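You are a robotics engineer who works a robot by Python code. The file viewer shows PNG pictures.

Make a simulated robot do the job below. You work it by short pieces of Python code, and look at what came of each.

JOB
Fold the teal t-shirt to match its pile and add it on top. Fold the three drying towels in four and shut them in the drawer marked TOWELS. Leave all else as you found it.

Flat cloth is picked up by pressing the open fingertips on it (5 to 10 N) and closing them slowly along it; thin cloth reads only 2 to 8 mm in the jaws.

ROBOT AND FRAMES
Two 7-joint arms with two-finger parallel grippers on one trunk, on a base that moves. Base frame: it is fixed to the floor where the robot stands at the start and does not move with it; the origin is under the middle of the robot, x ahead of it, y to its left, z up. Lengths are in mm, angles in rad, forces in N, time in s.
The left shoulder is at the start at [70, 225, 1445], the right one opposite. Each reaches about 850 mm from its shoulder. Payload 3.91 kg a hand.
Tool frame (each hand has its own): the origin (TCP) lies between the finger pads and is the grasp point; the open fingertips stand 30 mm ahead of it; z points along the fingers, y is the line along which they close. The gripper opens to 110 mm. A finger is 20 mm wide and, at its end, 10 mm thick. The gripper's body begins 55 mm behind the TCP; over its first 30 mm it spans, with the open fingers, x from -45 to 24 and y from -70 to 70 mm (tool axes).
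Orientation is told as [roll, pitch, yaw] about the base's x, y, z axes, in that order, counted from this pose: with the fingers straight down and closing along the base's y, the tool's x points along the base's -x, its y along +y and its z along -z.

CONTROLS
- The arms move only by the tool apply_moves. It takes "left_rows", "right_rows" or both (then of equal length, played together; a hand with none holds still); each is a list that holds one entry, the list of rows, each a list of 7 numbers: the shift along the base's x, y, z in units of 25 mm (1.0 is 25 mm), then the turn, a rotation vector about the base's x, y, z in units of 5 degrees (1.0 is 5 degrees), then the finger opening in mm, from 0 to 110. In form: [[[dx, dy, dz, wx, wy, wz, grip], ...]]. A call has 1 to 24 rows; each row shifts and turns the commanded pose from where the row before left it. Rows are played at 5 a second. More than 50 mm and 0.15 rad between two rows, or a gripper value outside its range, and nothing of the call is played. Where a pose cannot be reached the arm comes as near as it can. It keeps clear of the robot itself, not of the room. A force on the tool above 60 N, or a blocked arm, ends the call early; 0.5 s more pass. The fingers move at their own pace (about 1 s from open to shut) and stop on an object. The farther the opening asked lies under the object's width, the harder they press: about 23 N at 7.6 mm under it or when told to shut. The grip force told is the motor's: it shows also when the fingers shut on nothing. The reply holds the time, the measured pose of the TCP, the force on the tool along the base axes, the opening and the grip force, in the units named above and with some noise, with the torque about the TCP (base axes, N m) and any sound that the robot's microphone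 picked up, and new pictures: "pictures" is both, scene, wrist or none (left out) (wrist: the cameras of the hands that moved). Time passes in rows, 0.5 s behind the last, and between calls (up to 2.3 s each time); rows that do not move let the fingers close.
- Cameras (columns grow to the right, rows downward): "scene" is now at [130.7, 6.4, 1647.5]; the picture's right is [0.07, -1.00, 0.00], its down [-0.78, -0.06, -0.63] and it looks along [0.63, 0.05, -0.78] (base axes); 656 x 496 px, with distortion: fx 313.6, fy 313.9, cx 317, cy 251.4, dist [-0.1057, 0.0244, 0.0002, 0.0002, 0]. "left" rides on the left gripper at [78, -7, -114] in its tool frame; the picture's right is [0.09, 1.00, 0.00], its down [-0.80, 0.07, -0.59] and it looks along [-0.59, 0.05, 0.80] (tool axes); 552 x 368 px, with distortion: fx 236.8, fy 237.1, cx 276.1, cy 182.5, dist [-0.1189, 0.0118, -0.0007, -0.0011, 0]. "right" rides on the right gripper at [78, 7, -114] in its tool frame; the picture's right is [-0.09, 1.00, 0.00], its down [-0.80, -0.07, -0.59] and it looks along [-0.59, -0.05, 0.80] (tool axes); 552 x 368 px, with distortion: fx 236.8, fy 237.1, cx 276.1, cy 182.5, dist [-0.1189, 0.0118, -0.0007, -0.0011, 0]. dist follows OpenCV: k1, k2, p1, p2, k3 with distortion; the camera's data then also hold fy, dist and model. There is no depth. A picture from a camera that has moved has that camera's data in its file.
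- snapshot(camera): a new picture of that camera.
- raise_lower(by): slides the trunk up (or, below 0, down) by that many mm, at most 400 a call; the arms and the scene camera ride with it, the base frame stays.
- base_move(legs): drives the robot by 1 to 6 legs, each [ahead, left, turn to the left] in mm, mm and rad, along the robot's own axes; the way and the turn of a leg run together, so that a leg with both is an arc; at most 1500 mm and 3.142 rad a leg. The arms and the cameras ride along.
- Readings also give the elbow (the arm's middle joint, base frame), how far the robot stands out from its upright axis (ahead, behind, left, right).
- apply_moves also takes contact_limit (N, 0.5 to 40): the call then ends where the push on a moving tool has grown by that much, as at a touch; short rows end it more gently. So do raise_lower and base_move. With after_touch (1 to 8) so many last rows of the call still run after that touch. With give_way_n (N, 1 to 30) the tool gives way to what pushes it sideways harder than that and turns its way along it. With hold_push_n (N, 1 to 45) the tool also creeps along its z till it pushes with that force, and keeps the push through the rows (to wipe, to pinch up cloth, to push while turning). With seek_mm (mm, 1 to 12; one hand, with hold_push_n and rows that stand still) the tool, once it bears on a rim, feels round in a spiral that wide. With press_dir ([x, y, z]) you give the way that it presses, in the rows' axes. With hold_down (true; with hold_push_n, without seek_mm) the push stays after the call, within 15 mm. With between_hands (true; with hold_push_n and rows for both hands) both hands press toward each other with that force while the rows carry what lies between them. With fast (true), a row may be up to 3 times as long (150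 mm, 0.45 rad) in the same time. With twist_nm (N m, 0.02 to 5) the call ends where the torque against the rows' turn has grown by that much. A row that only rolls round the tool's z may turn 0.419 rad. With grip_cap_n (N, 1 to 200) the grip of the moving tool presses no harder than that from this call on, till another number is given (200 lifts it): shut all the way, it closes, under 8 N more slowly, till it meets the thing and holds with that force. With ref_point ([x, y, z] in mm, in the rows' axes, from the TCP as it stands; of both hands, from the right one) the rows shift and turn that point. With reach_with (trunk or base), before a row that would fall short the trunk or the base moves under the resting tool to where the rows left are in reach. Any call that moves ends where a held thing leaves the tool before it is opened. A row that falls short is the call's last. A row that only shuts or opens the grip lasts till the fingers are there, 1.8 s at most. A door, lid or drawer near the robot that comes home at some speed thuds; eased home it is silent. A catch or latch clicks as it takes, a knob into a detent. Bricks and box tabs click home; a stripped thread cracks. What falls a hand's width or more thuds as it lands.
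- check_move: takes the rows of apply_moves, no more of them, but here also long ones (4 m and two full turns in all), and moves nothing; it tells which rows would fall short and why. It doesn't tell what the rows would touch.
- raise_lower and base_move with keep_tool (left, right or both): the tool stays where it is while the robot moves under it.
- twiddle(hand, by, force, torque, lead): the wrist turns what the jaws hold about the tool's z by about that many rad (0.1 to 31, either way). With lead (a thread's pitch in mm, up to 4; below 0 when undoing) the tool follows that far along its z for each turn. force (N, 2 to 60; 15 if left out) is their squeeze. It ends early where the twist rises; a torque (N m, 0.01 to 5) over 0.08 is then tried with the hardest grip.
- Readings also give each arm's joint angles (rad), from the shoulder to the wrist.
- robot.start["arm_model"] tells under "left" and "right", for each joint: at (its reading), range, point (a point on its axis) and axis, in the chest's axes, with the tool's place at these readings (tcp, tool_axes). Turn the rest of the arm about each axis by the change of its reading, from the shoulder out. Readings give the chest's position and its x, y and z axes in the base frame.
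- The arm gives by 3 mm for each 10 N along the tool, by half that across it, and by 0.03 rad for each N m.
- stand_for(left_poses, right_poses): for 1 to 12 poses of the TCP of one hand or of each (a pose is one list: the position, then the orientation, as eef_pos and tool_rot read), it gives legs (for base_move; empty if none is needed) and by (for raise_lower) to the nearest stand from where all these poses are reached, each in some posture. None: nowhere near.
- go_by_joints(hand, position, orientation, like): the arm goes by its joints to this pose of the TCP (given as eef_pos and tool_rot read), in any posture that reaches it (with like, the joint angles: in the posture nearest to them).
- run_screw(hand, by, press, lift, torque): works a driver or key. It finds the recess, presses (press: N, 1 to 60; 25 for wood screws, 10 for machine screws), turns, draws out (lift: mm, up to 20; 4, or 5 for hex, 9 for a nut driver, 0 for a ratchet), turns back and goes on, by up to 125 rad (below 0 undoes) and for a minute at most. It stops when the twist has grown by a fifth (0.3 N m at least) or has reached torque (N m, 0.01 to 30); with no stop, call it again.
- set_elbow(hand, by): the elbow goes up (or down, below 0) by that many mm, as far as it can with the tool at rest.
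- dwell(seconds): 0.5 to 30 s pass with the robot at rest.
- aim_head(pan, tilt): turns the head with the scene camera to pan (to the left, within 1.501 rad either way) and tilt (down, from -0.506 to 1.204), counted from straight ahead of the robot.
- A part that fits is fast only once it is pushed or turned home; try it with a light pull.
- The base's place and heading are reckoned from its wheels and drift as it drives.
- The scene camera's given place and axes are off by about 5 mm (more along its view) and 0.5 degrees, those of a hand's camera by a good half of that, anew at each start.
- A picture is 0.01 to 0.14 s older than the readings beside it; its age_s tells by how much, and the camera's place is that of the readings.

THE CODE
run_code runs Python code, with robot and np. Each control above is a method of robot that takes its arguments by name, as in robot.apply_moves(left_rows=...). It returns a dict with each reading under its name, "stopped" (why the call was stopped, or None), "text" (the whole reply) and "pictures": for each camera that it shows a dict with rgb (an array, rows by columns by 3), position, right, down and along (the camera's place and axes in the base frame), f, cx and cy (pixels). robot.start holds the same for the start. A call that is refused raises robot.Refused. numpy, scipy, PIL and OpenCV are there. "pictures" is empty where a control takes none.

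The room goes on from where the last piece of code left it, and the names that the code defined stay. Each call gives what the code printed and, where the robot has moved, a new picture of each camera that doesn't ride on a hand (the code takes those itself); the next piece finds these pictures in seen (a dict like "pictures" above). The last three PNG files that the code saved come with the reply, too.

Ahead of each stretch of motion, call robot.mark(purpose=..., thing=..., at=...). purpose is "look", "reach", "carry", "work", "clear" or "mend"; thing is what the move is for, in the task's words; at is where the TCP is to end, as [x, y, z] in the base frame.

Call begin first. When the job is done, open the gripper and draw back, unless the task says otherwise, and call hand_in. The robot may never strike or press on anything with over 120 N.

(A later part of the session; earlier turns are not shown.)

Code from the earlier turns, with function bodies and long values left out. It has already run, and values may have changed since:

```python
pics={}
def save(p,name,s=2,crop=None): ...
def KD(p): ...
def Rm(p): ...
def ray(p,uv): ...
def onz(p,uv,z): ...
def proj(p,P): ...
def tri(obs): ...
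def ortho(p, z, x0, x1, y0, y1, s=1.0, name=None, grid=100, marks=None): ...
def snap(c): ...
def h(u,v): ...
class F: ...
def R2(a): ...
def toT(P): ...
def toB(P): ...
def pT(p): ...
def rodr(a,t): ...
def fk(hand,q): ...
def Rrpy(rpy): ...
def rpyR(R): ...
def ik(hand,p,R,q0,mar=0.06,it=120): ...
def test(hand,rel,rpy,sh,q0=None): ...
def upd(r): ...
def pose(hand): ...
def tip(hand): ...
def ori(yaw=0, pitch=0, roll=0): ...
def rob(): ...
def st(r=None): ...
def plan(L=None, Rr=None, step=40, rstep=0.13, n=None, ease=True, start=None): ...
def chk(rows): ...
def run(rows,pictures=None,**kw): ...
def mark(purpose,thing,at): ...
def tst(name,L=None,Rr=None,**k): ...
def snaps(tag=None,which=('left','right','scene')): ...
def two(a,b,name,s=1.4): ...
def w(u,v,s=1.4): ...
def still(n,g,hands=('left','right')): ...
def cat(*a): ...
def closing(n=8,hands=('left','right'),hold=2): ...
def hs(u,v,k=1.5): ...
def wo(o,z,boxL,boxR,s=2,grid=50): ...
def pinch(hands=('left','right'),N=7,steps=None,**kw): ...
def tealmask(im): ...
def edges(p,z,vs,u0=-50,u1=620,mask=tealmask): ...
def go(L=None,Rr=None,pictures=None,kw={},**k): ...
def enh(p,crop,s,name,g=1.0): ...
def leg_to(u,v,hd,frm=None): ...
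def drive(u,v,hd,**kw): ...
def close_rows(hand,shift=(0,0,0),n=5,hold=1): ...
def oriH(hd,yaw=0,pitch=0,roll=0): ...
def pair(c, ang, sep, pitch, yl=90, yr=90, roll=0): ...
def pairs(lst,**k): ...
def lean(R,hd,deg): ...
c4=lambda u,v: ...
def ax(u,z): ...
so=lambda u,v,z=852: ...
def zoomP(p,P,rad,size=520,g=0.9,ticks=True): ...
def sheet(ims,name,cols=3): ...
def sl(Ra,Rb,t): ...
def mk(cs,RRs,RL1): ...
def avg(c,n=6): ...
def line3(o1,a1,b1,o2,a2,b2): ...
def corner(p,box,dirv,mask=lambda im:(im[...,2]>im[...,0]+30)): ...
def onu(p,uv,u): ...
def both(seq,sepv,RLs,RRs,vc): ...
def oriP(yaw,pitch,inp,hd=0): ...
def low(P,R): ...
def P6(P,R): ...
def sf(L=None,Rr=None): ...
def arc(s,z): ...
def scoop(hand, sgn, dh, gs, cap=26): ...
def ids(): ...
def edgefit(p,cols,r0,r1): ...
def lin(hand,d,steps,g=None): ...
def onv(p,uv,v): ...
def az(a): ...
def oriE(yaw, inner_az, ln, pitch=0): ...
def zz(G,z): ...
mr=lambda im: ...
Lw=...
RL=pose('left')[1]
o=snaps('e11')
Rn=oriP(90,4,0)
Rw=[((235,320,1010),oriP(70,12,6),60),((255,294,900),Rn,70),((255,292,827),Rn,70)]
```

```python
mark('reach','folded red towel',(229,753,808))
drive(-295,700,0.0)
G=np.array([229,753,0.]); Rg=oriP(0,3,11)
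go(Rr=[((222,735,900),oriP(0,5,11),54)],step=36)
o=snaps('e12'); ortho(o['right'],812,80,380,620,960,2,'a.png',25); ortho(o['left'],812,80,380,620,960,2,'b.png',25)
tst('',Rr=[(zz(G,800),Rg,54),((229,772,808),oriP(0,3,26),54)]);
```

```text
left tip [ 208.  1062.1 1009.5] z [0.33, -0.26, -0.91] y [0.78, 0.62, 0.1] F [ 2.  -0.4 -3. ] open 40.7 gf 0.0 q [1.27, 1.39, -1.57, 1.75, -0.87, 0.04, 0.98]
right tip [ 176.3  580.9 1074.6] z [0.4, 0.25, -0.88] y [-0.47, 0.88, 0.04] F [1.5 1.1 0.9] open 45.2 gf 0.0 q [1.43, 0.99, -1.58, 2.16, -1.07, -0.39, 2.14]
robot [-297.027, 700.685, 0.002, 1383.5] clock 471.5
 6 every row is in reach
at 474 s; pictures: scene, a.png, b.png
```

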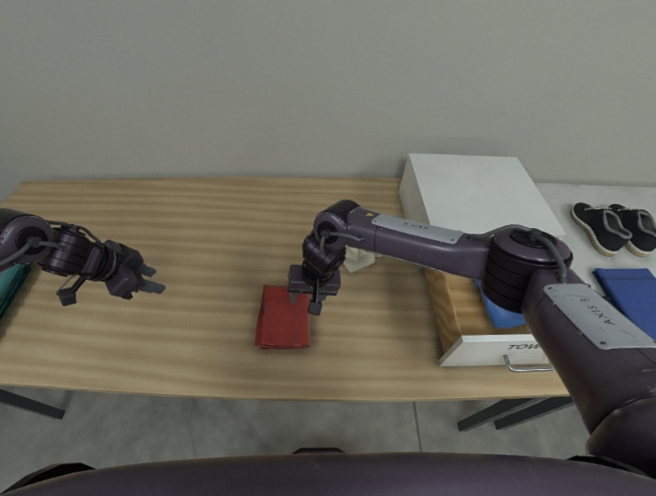

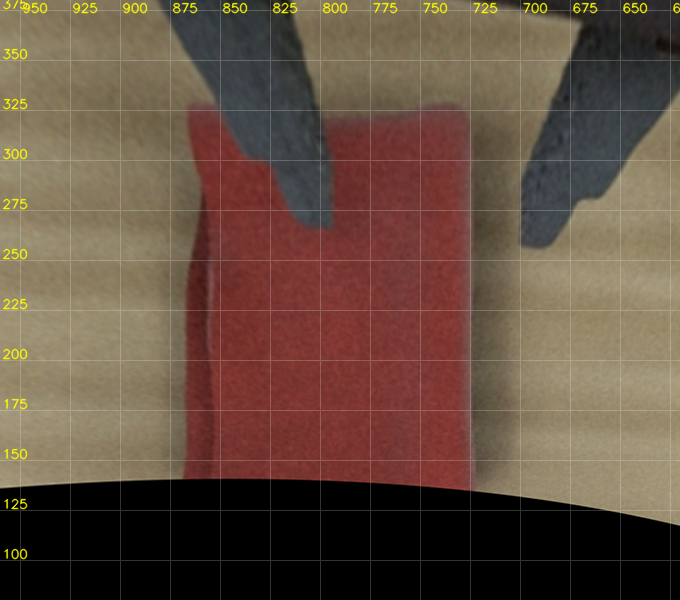

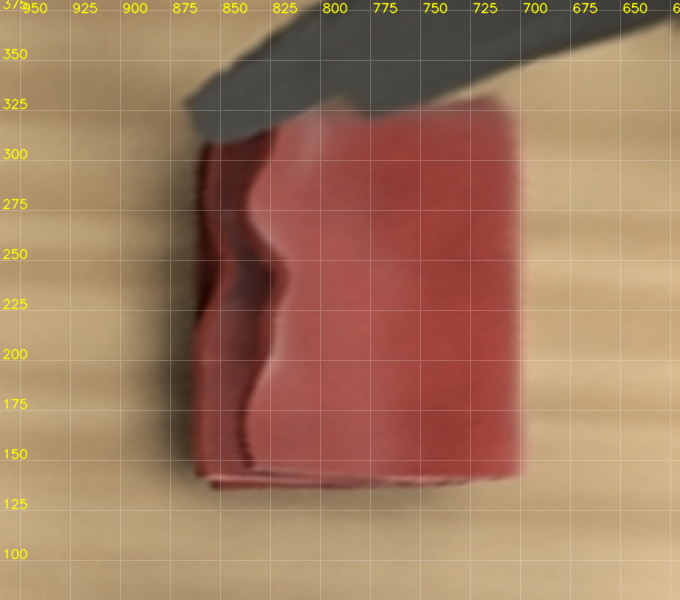

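```python
G=np.array([228,746,0.])
go(Rr=[(zz(G,845),Rg,54),(zz(G,816),Rg,54)],step=30)
r=run(still(4,None,('right',)),hold_push_n=6,press_dir=[0,0,-1]); st()
o1=snaps(None,('right',))
r=run(scoop('right',1,12.5,[46,38,30,22,14,0,0]),hold_push_n=6,press_dir=[0,0,-1]); st()
o=snaps('e13',('left','right')); two(o1['right'],o['right'],'a.png')
```

```text
left tip [ 208.  1060.5 1010.2] z [0.33, -0.26, -0.91] y [0.78, 0.62, 0.1] F [ 0.5  0.6 -2.9] open 40.7 gf 0.1 q [1.27, 1.39, -1.57, 1.76, -0.87, 0.03, 0.98]
right tip [228.1 746.1 807.6] z [0.05, 0.19, -0.98] y [-0.01, 0.98, 0.19] F [1.  1.  3.6] open 54.7 gf 0.3 q [1.05, -0.04, -1.73, 0.69, -0.91, -0.12, 2.25]
robot [-297.042, 700.586, 0.002, 1383.3] clock 476.9
  > right joints allow a turn about the tool's z of: [2.094, -5.934]
left tip [ 207.8 1060.4 1010.2] z [0.33, -0.26, -0.91] y [0.78, 0.62, 0.1] F [-0.2  0.7 -2.5] open 40.7 gf 0.1 q [1.27, 1.39, -1.57, 1.76, -0.87, 0.04, 0.98]
right tip [228.4 766.2 808.8] z [0.05, 0.43, -0.9] y [-0.01, 0.9, 0.43] F [ 0.6 -2.3  5.6] open 12.5 gf 22.3 q [0.98, 0.08, -1.64, 0.78, -0.75, 0.02, 2.15]
robot [-297.042, 700.586, 0.002, 1383.3] clock 478.7
  > right joints allow a turn about the tool's z of: [2.094, -5.934]
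at 479 s; pictures: scene, a.png
```

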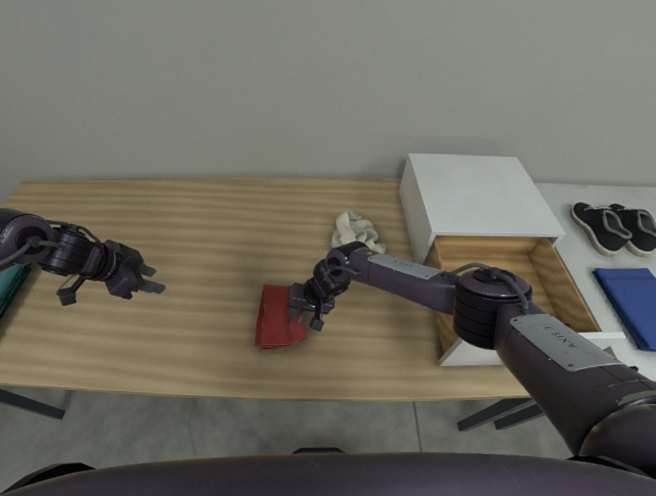

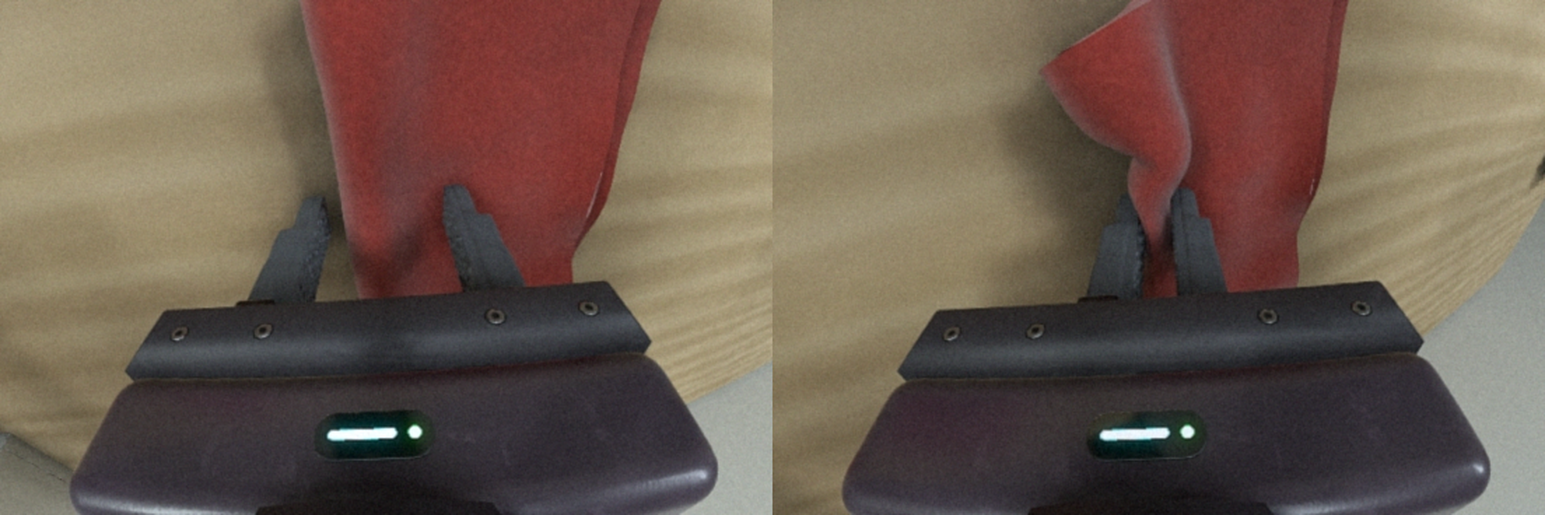

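```python
Rs=oriP(0,4,27)
Rw=[((230,715,830),Rs,0),((238,570,885),Rs,0),((246,470,937),Rs,0),((250,410,948),Rs,0),((250,365,947),Rs,0),((250,328,934),Rs,0)]
Rx=[((250,285,900),Rs,0),((250,262,868),Rs,0),((250,250,842),Rs,0)]
tst('',Rr=Rw+Rx,step=30);
```

```text
21 every row is in reach
at 479 s; pictures: scene
```

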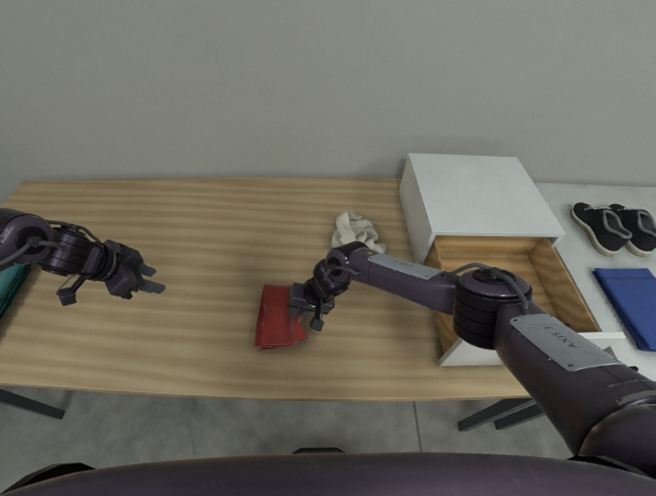

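```python
mark('carry','folded red towel',(250,250,842))
go(Rr=Rw,step=30)
o=snaps('e14'); st(); two(o['left'],o['right'],'a.png'); save(zoomP(o['scene'],(250,370,920),170,800),'b.png',1)
```

```text
left tip [ 208.4 1059.7 1010.2] z [0.33, -0.26, -0.91] y [0.78, 0.62, 0.1] F [-0.3  1.1 -1.5] open 40.7 gf 0.1 q [1.27, 1.39, -1.57, 1.75, -0.87, 0.04, 0.98]
right tip [250.2 328.5 931.6] z [0.06, 0.45, -0.89] y [-0.03, 0.89, 0.45] F [ 1.7  0.7 -0.2] open 9.9 gf 20.7 q [1.25, 0.9, -1.68, 0.92, -1.06, 0.53, 1.62]
robot [-297.042, 700.586, 0.002, 1383.5] clock 483.3
  > right joints allow a turn about the tool's z of: [1.571, -5.236]
at 483 s; pictures: scene, a.png, b.png
```

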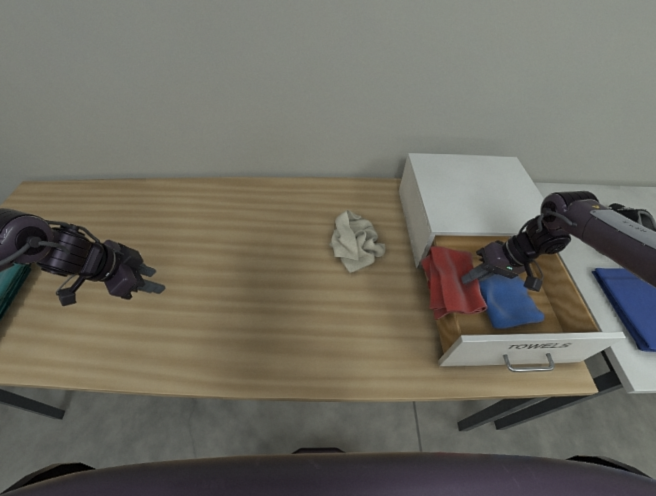

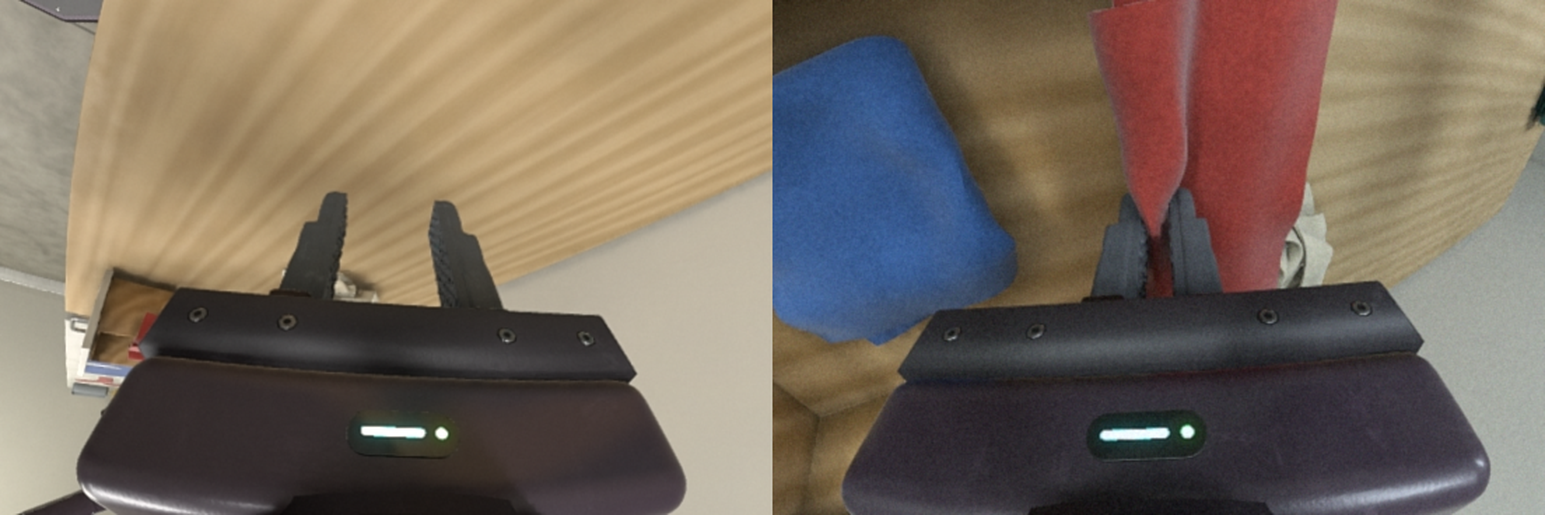

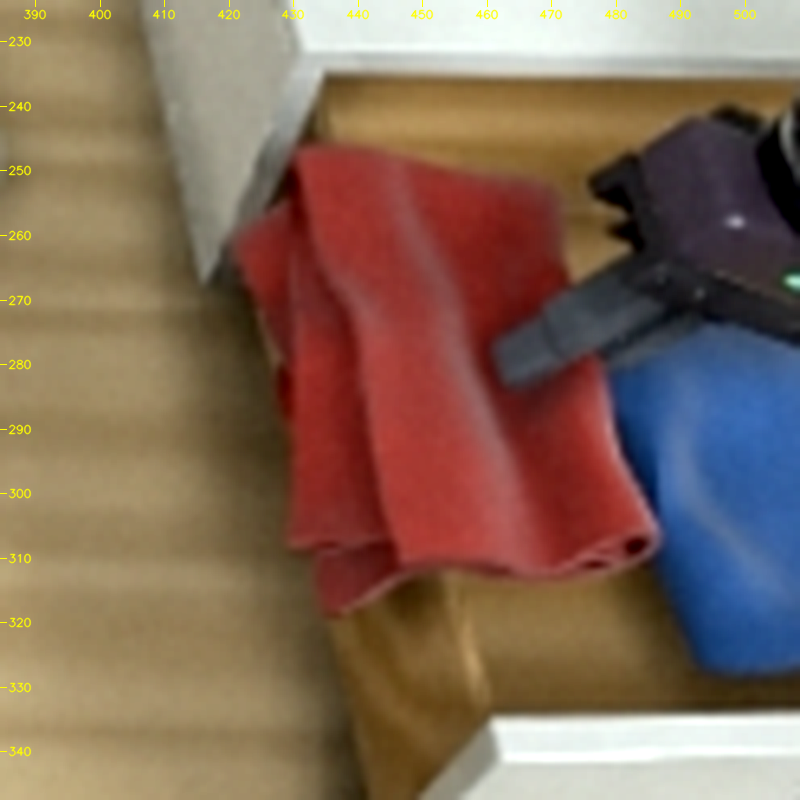

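```python
Rx=[((250,292,912),Rs,0),((250,266,880),Rs,0),((250,252,852),Rs,0)]
go(Rr=Rx,step=16)
o=snaps('e15'); st(); save(o['right'],'a.png',2); save(zoomP(o['scene'],(250,270,850),170,800),'b.png',1)
```

```text
left tip [ 208.2 1059.8 1010.2] z [0.33, -0.26, -0.91] y [0.78, 0.62, 0.1] F [-0.2  1.4 -1.7] open 40.7 gf 0.1 q [1.27, 1.39, -1.57, 1.75, -0.87, 0.04, 0.98]
right tip [250.7 250.7 851.1] z [0.06, 0.45, -0.89] y [-0.03, 0.89, 0.45] F [-1.2  1.2  0.9] open 9.9 gf 20.5 q [1.05, 0.56, -2.26, 0.18, -0.43, 1.18, 1.93]
robot [-297.042, 700.586, 0.002, 1384.1] clock 485.8
  > right joints allow a turn about the tool's z of: [1.047, -5.76]
at 486 s; pictures: scene, a.png, b.png
```

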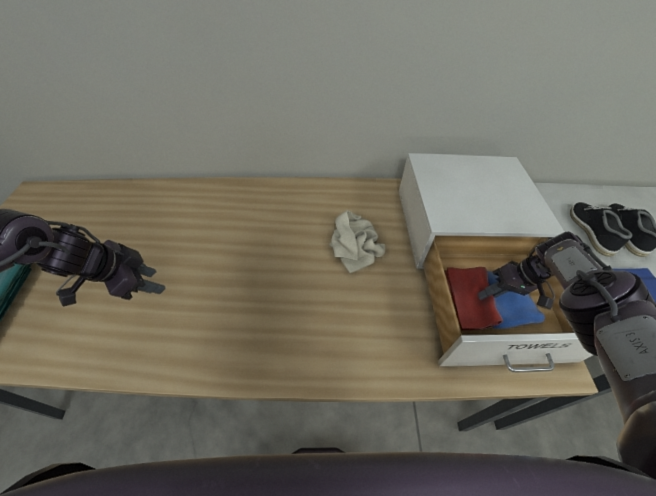

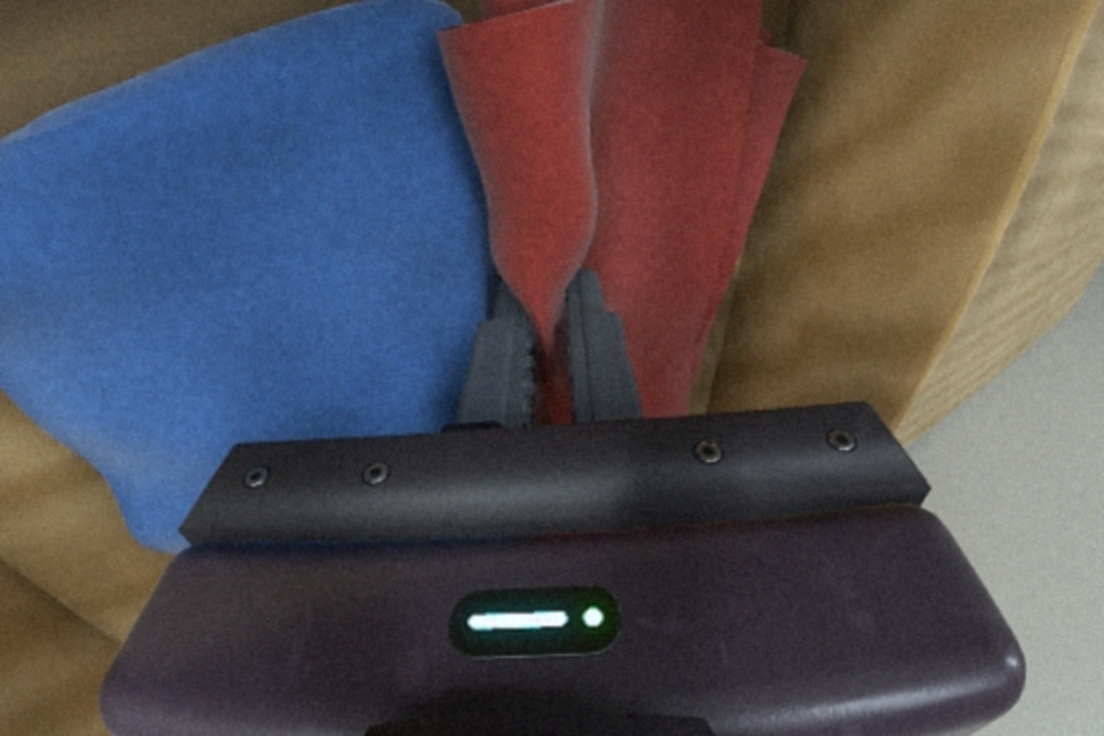

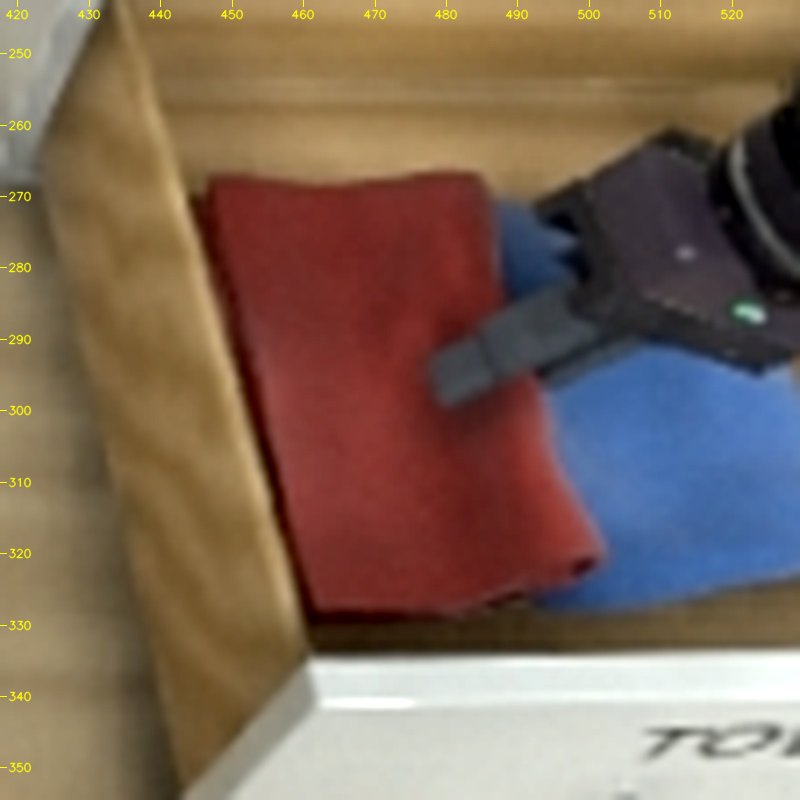

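```python
mark('clear','red towel in the drawer',(290,430,1060))
r=run({'right_rows':[[0,0,0.05,0,0,0,28.],[0,0,0,0,0,0,28.]]})
go(Rr=[((249,236,872),Rs,30),((250,240,945),oriP(0,6,24),34),((285,400,1055),oriP(0,14,14),42)],step=34)
o={c:avg(c,4) for c in ('left','right','scene')}; pics['e16']=o; st()
save(o['right'],'a.png',2); save(zoomP(o['scene'],(250,230,850),190,800),'b.png',1)
sheet([zoomP(pics['e5']['right'],(490,580,820),135,600),zoomP(pics['d10']['left'],(490,580,820),150,600),zoomP(o['scene'],(490,580,820),150,600),zoomP(pics['e4']['right'],(490,580,820),150,600),zoomP(pics['e11']['right'],(490,580,820),150,600),zoomP(pics['e6']['right'],(490,580,820),150,600)],'c.png',3)
```

```text
left tip [ 208.2 1059.8 1010.3] z [0.33, -0.26, -0.91] y [0.78, 0.62, 0.1] F [ 0.2  1.  -2.5] open 40.7 gf 0.0 q [1.27, 1.39, -1.57, 1.75, -0.87, 0.04, 0.98]
right tip [ 285.5  399.1 1054.6] z [0.24, 0.25, -0.94] y [-0.06, 0.97, 0.24] F [1.4 1.6 0.7] open 42.9 gf 0.0 q [1.75, 1.0, -2.0, 1.52, -0.96, 0.2, 2.1]
robot [-297.042, 700.586, 0.002, 1383.3] clock 490.5
  > right joints allow a turn about the tool's z of: [1.047, -5.236]
at 491 s; pictures: scene, a.png, b.png, c.png
```

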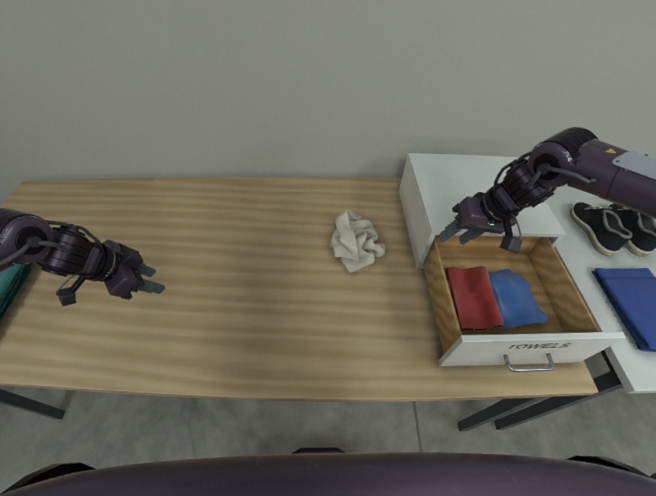

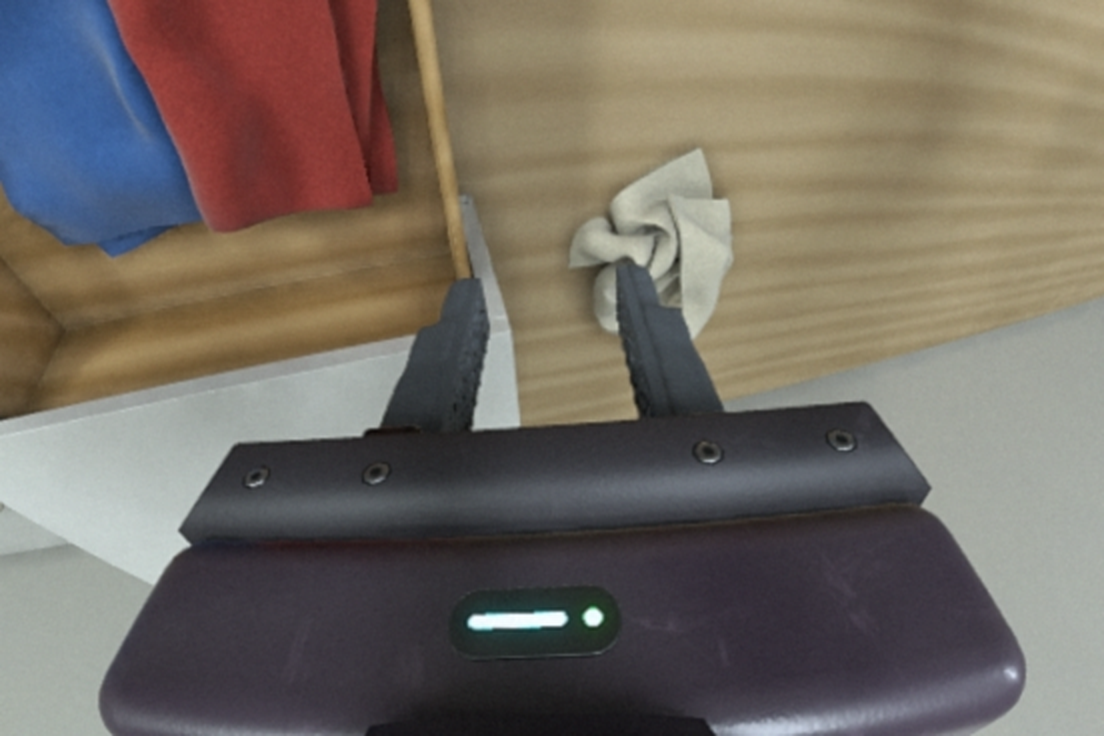

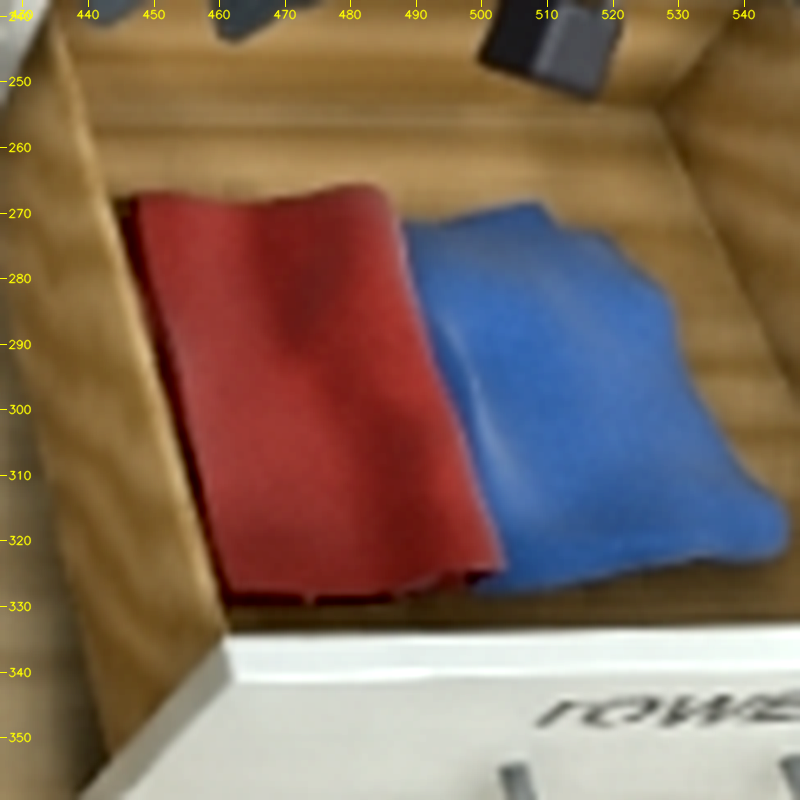

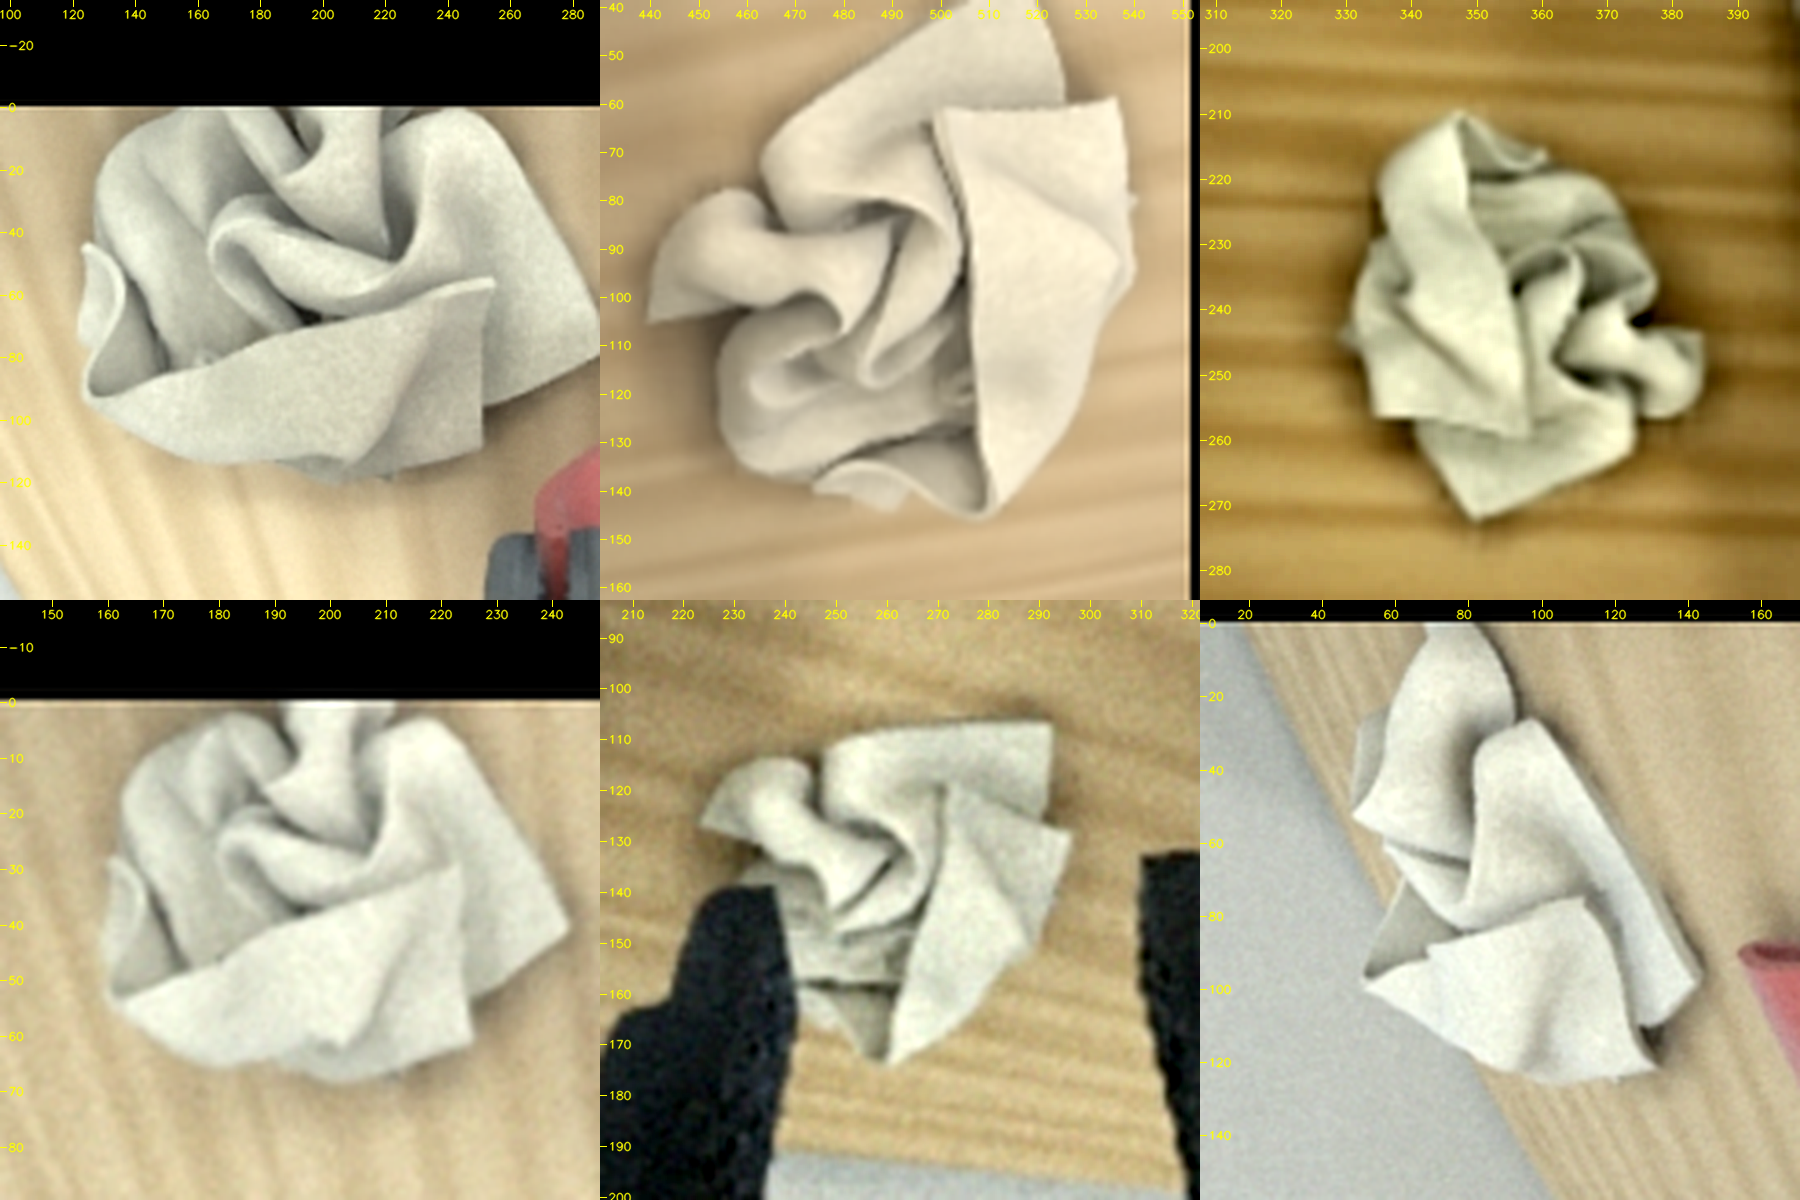

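```python
K1,e=tri([(o['right'],h(699,149)),(o['scene'],(350,272))]); print('K1',K1,e)
print('K2',tri([(o['right'],h(668,196)),(o['scene'],(358,259.5))]),'K4',tri([(o['right'],h(570,268)),(o['scene'],(384.5,243.5))]))
mark('reach','corner of the cream towel',(395,597,802))
drive(-215,570,0.0)
Lw=[((385,612,1045),oriE(300,30,2.5,6),34)]
rows=tst('',Lw,step=38)
```

```text
K1 [370.1 600.  806.7] [array([0.2, 0.9]), array([0.1, 0.5])]
K2 (array([411.5, 573.2, 812.5]), [array([0.3, 1.3]), array([0.1, 0.8])]) K4 (array([483.9, 479.9, 802.6]), [array([0.2, 1.1]), array([0. , 0.7])])
left tip [ 293.5  924.9 1010.3] z [0.33, -0.26, -0.91] y [0.78, 0.61, 0.1] F [ 0.7  1.6 -1.6] open 40.7 gf 0.1 q [1.27, 1.39, -1.57, 1.76, -0.87, 0.04, 0.98]
right tip [ 367.4  264.1 1053.7] z [0.24, 0.24, -0.94] y [-0.06, 0.97, 0.24] F [ 0.6  2.2 -0.1] open 42.9 gf 0.2 q [1.75, 1.0, -2.0, 1.52, -0.96, 0.2, 2.1]
robot [-211.385, 567.882, -0.002, 1383.3] clock 492.5
 10 every row is in reach
at 493 s; pictures: scene
```

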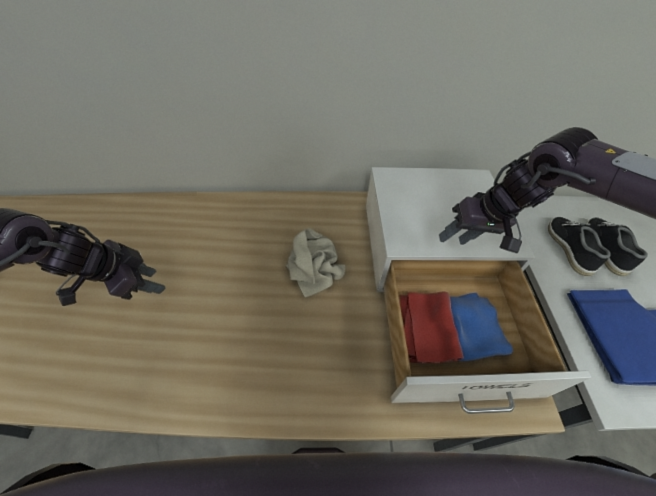

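```python
go([((380,605,1030),oriE(300,30,2.5,4),30)],step=38)
upd(robot.raise_lower(by=-140,keep_tool='right'))
o=snaps('f1'); st(); two(o['left'],o['right'],'a.png'); ortho(o['left'],804,320,500,510,690,4,'b.png',25)
```

```text
left tip [380.3 606.6 890. ] z [0.11, 0.02, -0.99] y [0.86, 0.5, 0.1] F [-0.7  0.   1.8] open 30.8 gf 0.1 q [1.6, 0.13, -1.85, 1.08, -1.29, 0.05, 1.5]
right tip [ 366.8  263.7 1054.9] z [0.24, 0.25, -0.94] y [-0.06, 0.97, 0.24] F [1.5 1.2 0.4] open 42.9 gf 0.1 q [2.03, 1.0, -1.92, 1.53, -1.26, 0.33, 2.11]
robot [-211.47, 567.996, -0.002, 1243.7] clock 498.6
at 499 s; pictures: scene, a.png, b.png
```

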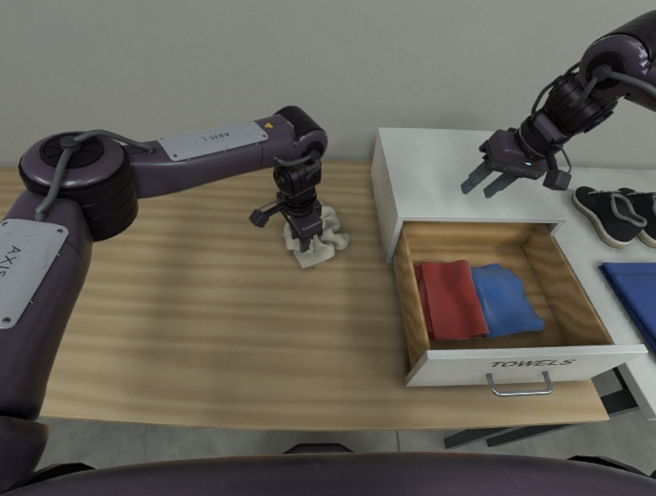

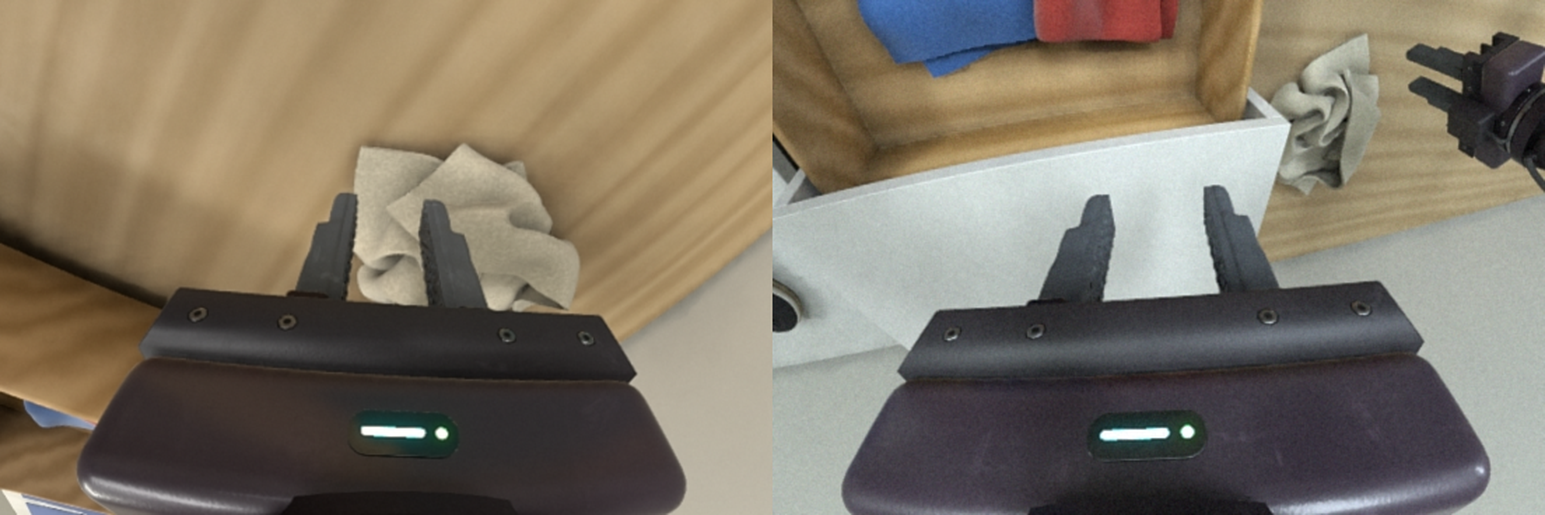

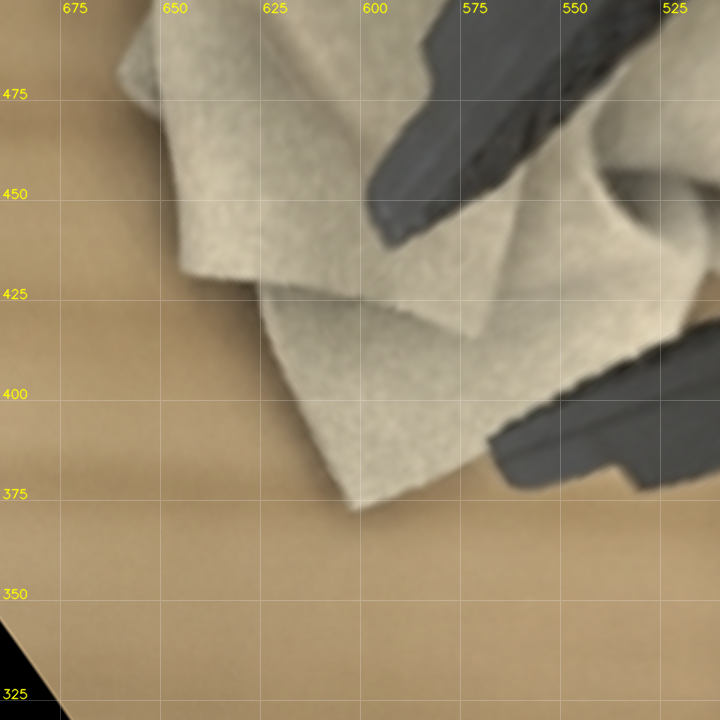

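```python
G1=np.array([373,602,0])+15*az(-66)+10*az(24); R1=oriE(294,24,3.5)
go([(zz(G1,835),R1,30),(zz(G1,809),R1,30)],step=30)
r=run(still(4,None,('left',)),hold_push_n=6,press_dir=[0,0,-1]); st()
o1=snaps(None,('left',))
r=run(scoop('left',1,2.8,[25,20,14,0,0],8),hold_push_n=6,press_dir=[0,0,-1]); st()
o=snaps('f2',('left','right')); two(o1['left'],o['left'],'a.png')
```

```text
left tip [388.8 592.4 804.1] z [0.05, 0.03, -1.0] y [0.91, 0.41, 0.06] F [1.1 0.2 4.7] open 29.6 gf 0.0 q [1.45, -0.08, -2.03, 0.71, -1.16, 0.19, 1.3]
right tip [ 366.4  263.7 1054.4] z [0.24, 0.25, -0.94] y [-0.06, 0.97, 0.24] F [ 1.6  2.2 -0.2] open 42.9 gf 0.1 q [2.02, 1.0, -1.93, 1.53, -1.26, 0.33, 2.11]
robot [-211.47, 567.996, -0.002, 1244.0] clock 501.4
  > left joints allow a turn about the tool's z of: [4.712, -2.094]
left tip [396.2 595.3 804.3] z [0.11, 0.05, -0.99] y [0.91, 0.4, 0.12] F [-0.7 -1.8  5.7] open 4.6 gf 23.2 q [1.46, -0.06, -2.03, 0.77, -1.13, 0.12, 1.33]
right tip [ 366.6  263.7 1054.2] z [0.24, 0.25, -0.94] y [-0.06, 0.97, 0.24] F [ 1.5  1.7 -0.2] open 42.9 gf 0.0 q [2.02, 1.0, -1.93, 1.52, -1.26, 0.33, 2.11]
robot [-211.484, 567.897, -0.002, 1244.0] clock 503.1
  > left joints allow a turn about the tool's z of: [4.712, -4.014]
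at 503 s; pictures: scene, a.png
```

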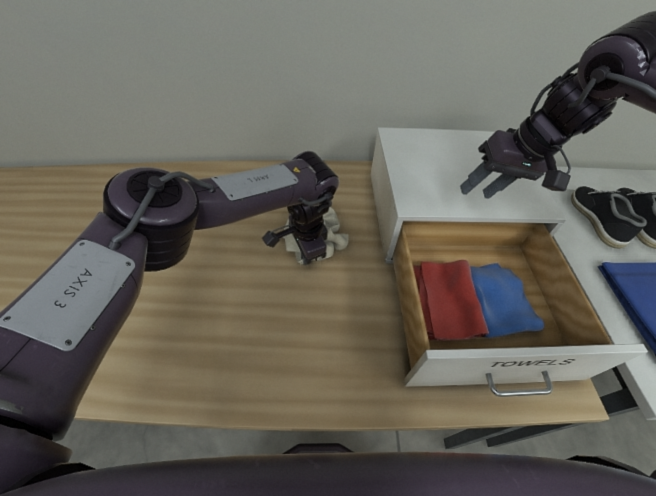

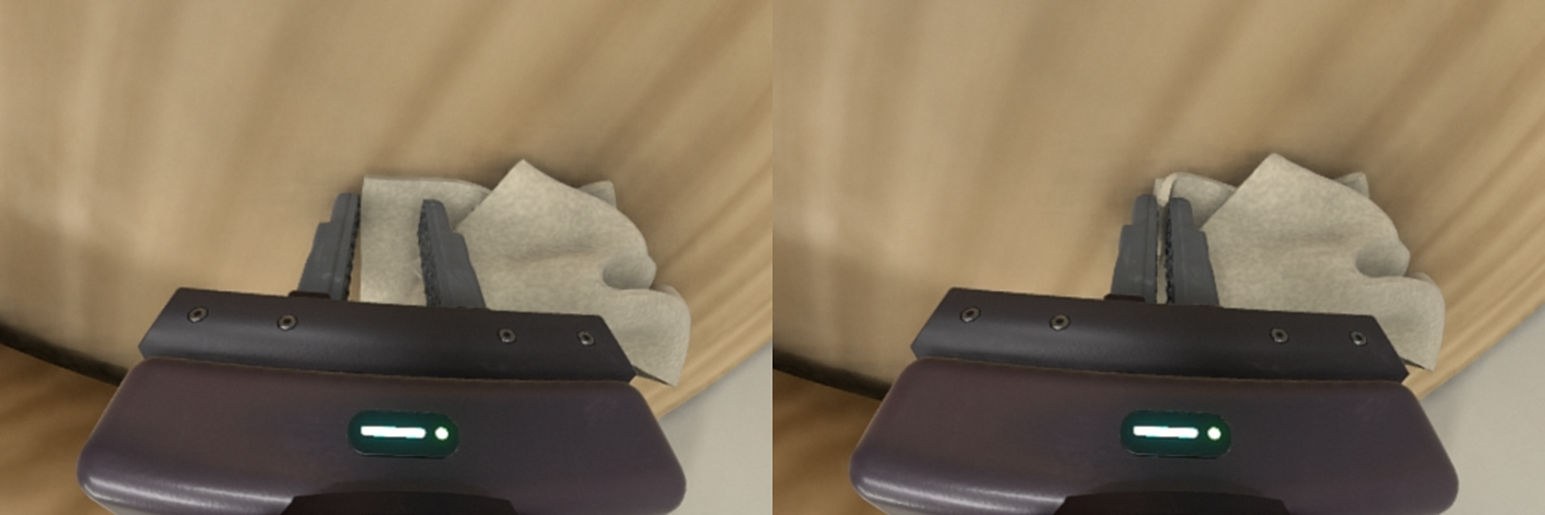

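```python
Lw=[((372,612,822),oriE(298,28,6),0),((300,690,828),oriE(305,35,6,3),0),((235,770,828),oriE(308,38,6,5),0)]
Rw=[((360,300,1055),oriP(20,14,14),42),((345,400,1050),oriP(65,12,12),40),((335,470,1020),oriP(105,10,10),40)]
mark('work','draw out an edge of the cream towel',(235,770,828))
go(Lw,Rw,step=26)
o={c:avg(c,3) for c in ('left','right','scene')}; pics['f3']=o; st(); two(o['left'],o['right'],'a.png'); ortho(o['scene'],805,150,650,400,850,2,'b.png',50)
```

```text
left tip [234.4 771.3 826.3] z [0.16, 0.07, -0.98] y [0.77, 0.61, 0.17] F [-0.1  1.1 -1.3] open 4.2 gf 22.6 q [1.56, 0.8, -1.98, 1.92, -1.15, -0.33, 1.76]
right tip [ 335.6  472.1 1020.2] z [0.17, 0.17, -0.97] y [-0.94, -0.25, -0.21] F [ 0.2  0.6 -0.5] open 39.9 gf 0.1 q [2.05, 0.55, -2.02, 1.7, -1.09, 0.29, 0.9]
robot [-211.47, 567.996, -0.002, 1242.8] clock 507.3
  > left joints allow a turn about the tool's z of: [4.887, -1.222]
  > right joints allow a turn about the tool's z of: [2.269, -4.189]
at 507 s; pictures: scene, a.png, b.png
```

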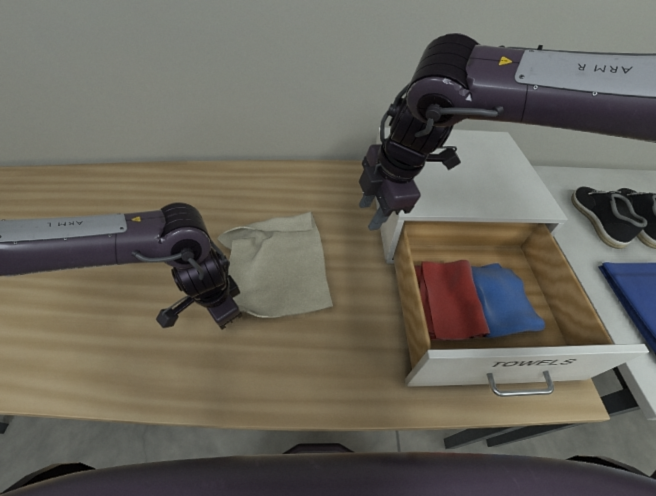

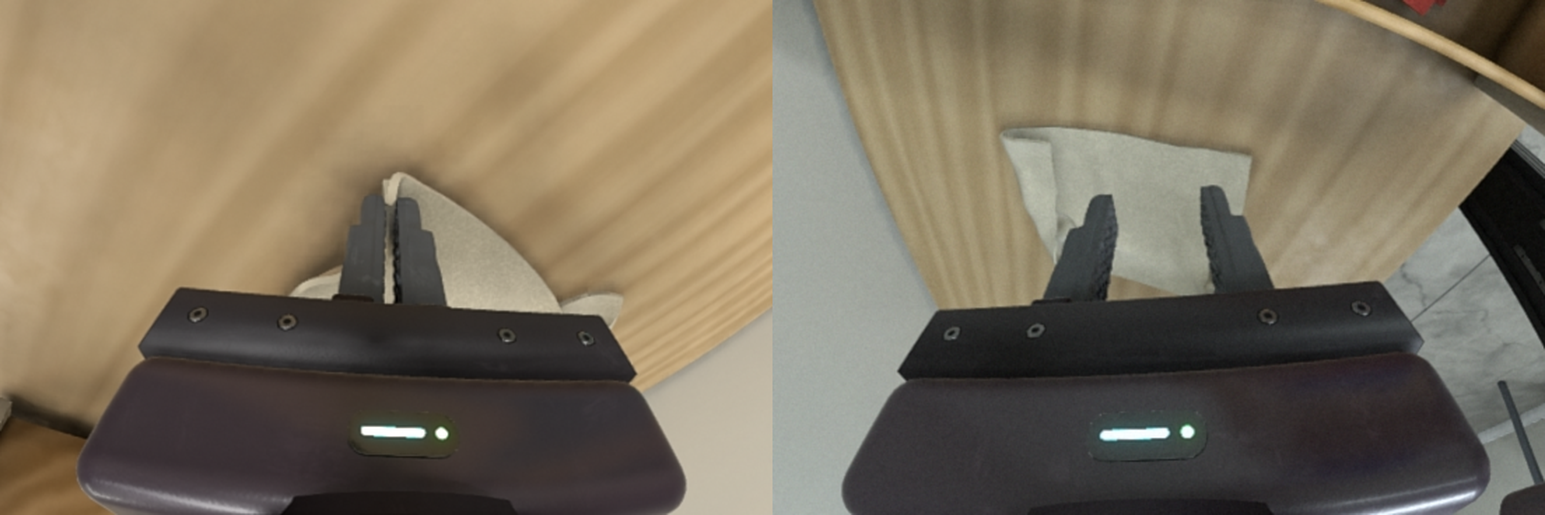

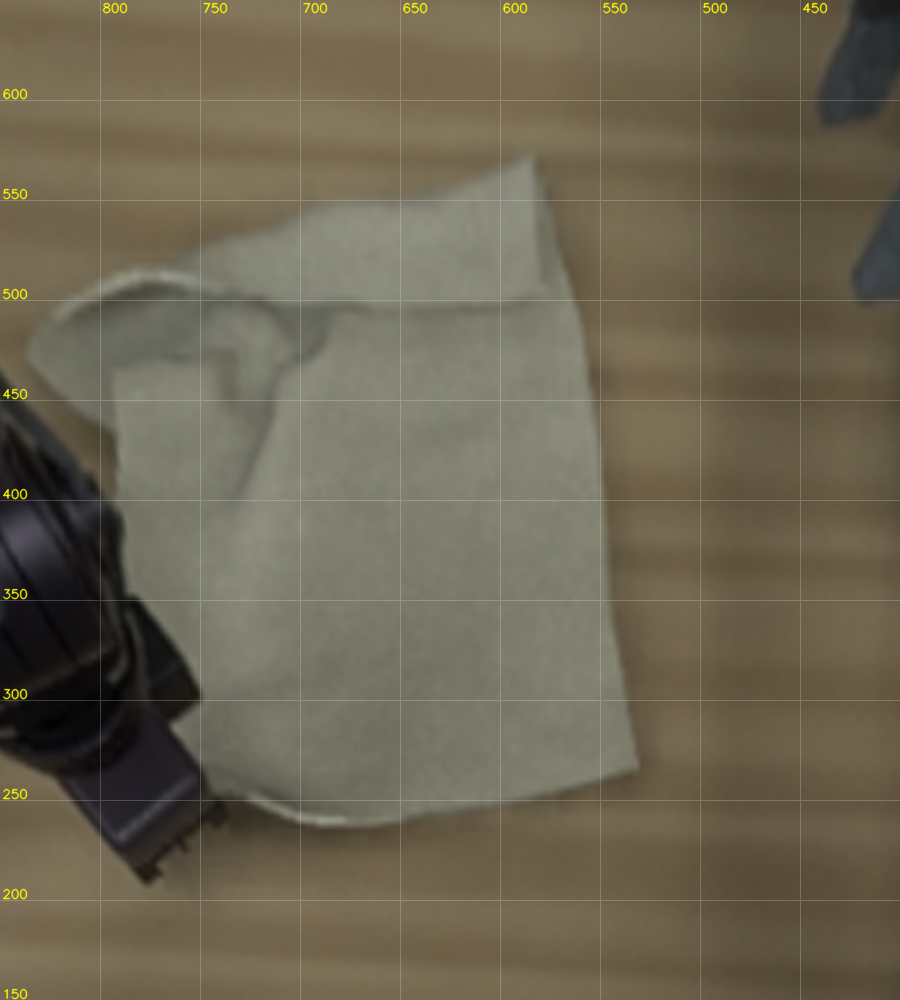

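```python
K4=onz(o['right'],w(1251,157),803); print(K4,onz(o['right'],w(1246,210),803))
G2=np.array([K4[0],K4[1],0])+17*az(103)+14*az(13); R2_=oriE(103,13,2.5)
mark('reach','second corner of the cream towel',zz(G2,802))
go(Rr=[((G2[0]+8,G2[1]-6,880),oriE(103,13,4),40),(zz(G2,835),R2_,40),(zz(G2,809),R2_,40)],step=34)
r=run(still(4,None,('right',)),hold_push_n=6,press_dir=[0,0,-1]); st()
o1=snaps(None,('right',)); save(o1['right'],'a.png',1.5)
```

```text
[265.1 537.2 803. ] [246.2 606.6 803. ]
left tip [234.1 771.  826.7] z [0.16, 0.07, -0.98] y [0.77, 0.61, 0.17] F [-0.6  0.2 -0.2] open 4.2 gf 22.6 q [1.55, 0.8, -1.98, 1.92, -1.15, -0.33, 1.76]
right tip [274.8 555.6 802.1] z [0.04, 0.01, -1.0] y [-0.97, -0.22, -0.04] F [-1.3  1.7  7. ] open 39.5 gf 0.0 q [1.61, 0.1, -2.15, 1.41, -0.98, 0.09, 1.1]
robot [-211.484, 567.897, -0.002, 1243.5] clock 511.4
  > right joints allow a turn about the tool's z of: [2.269, -4.363]
at 511 s; pictures: scene, a.png
```

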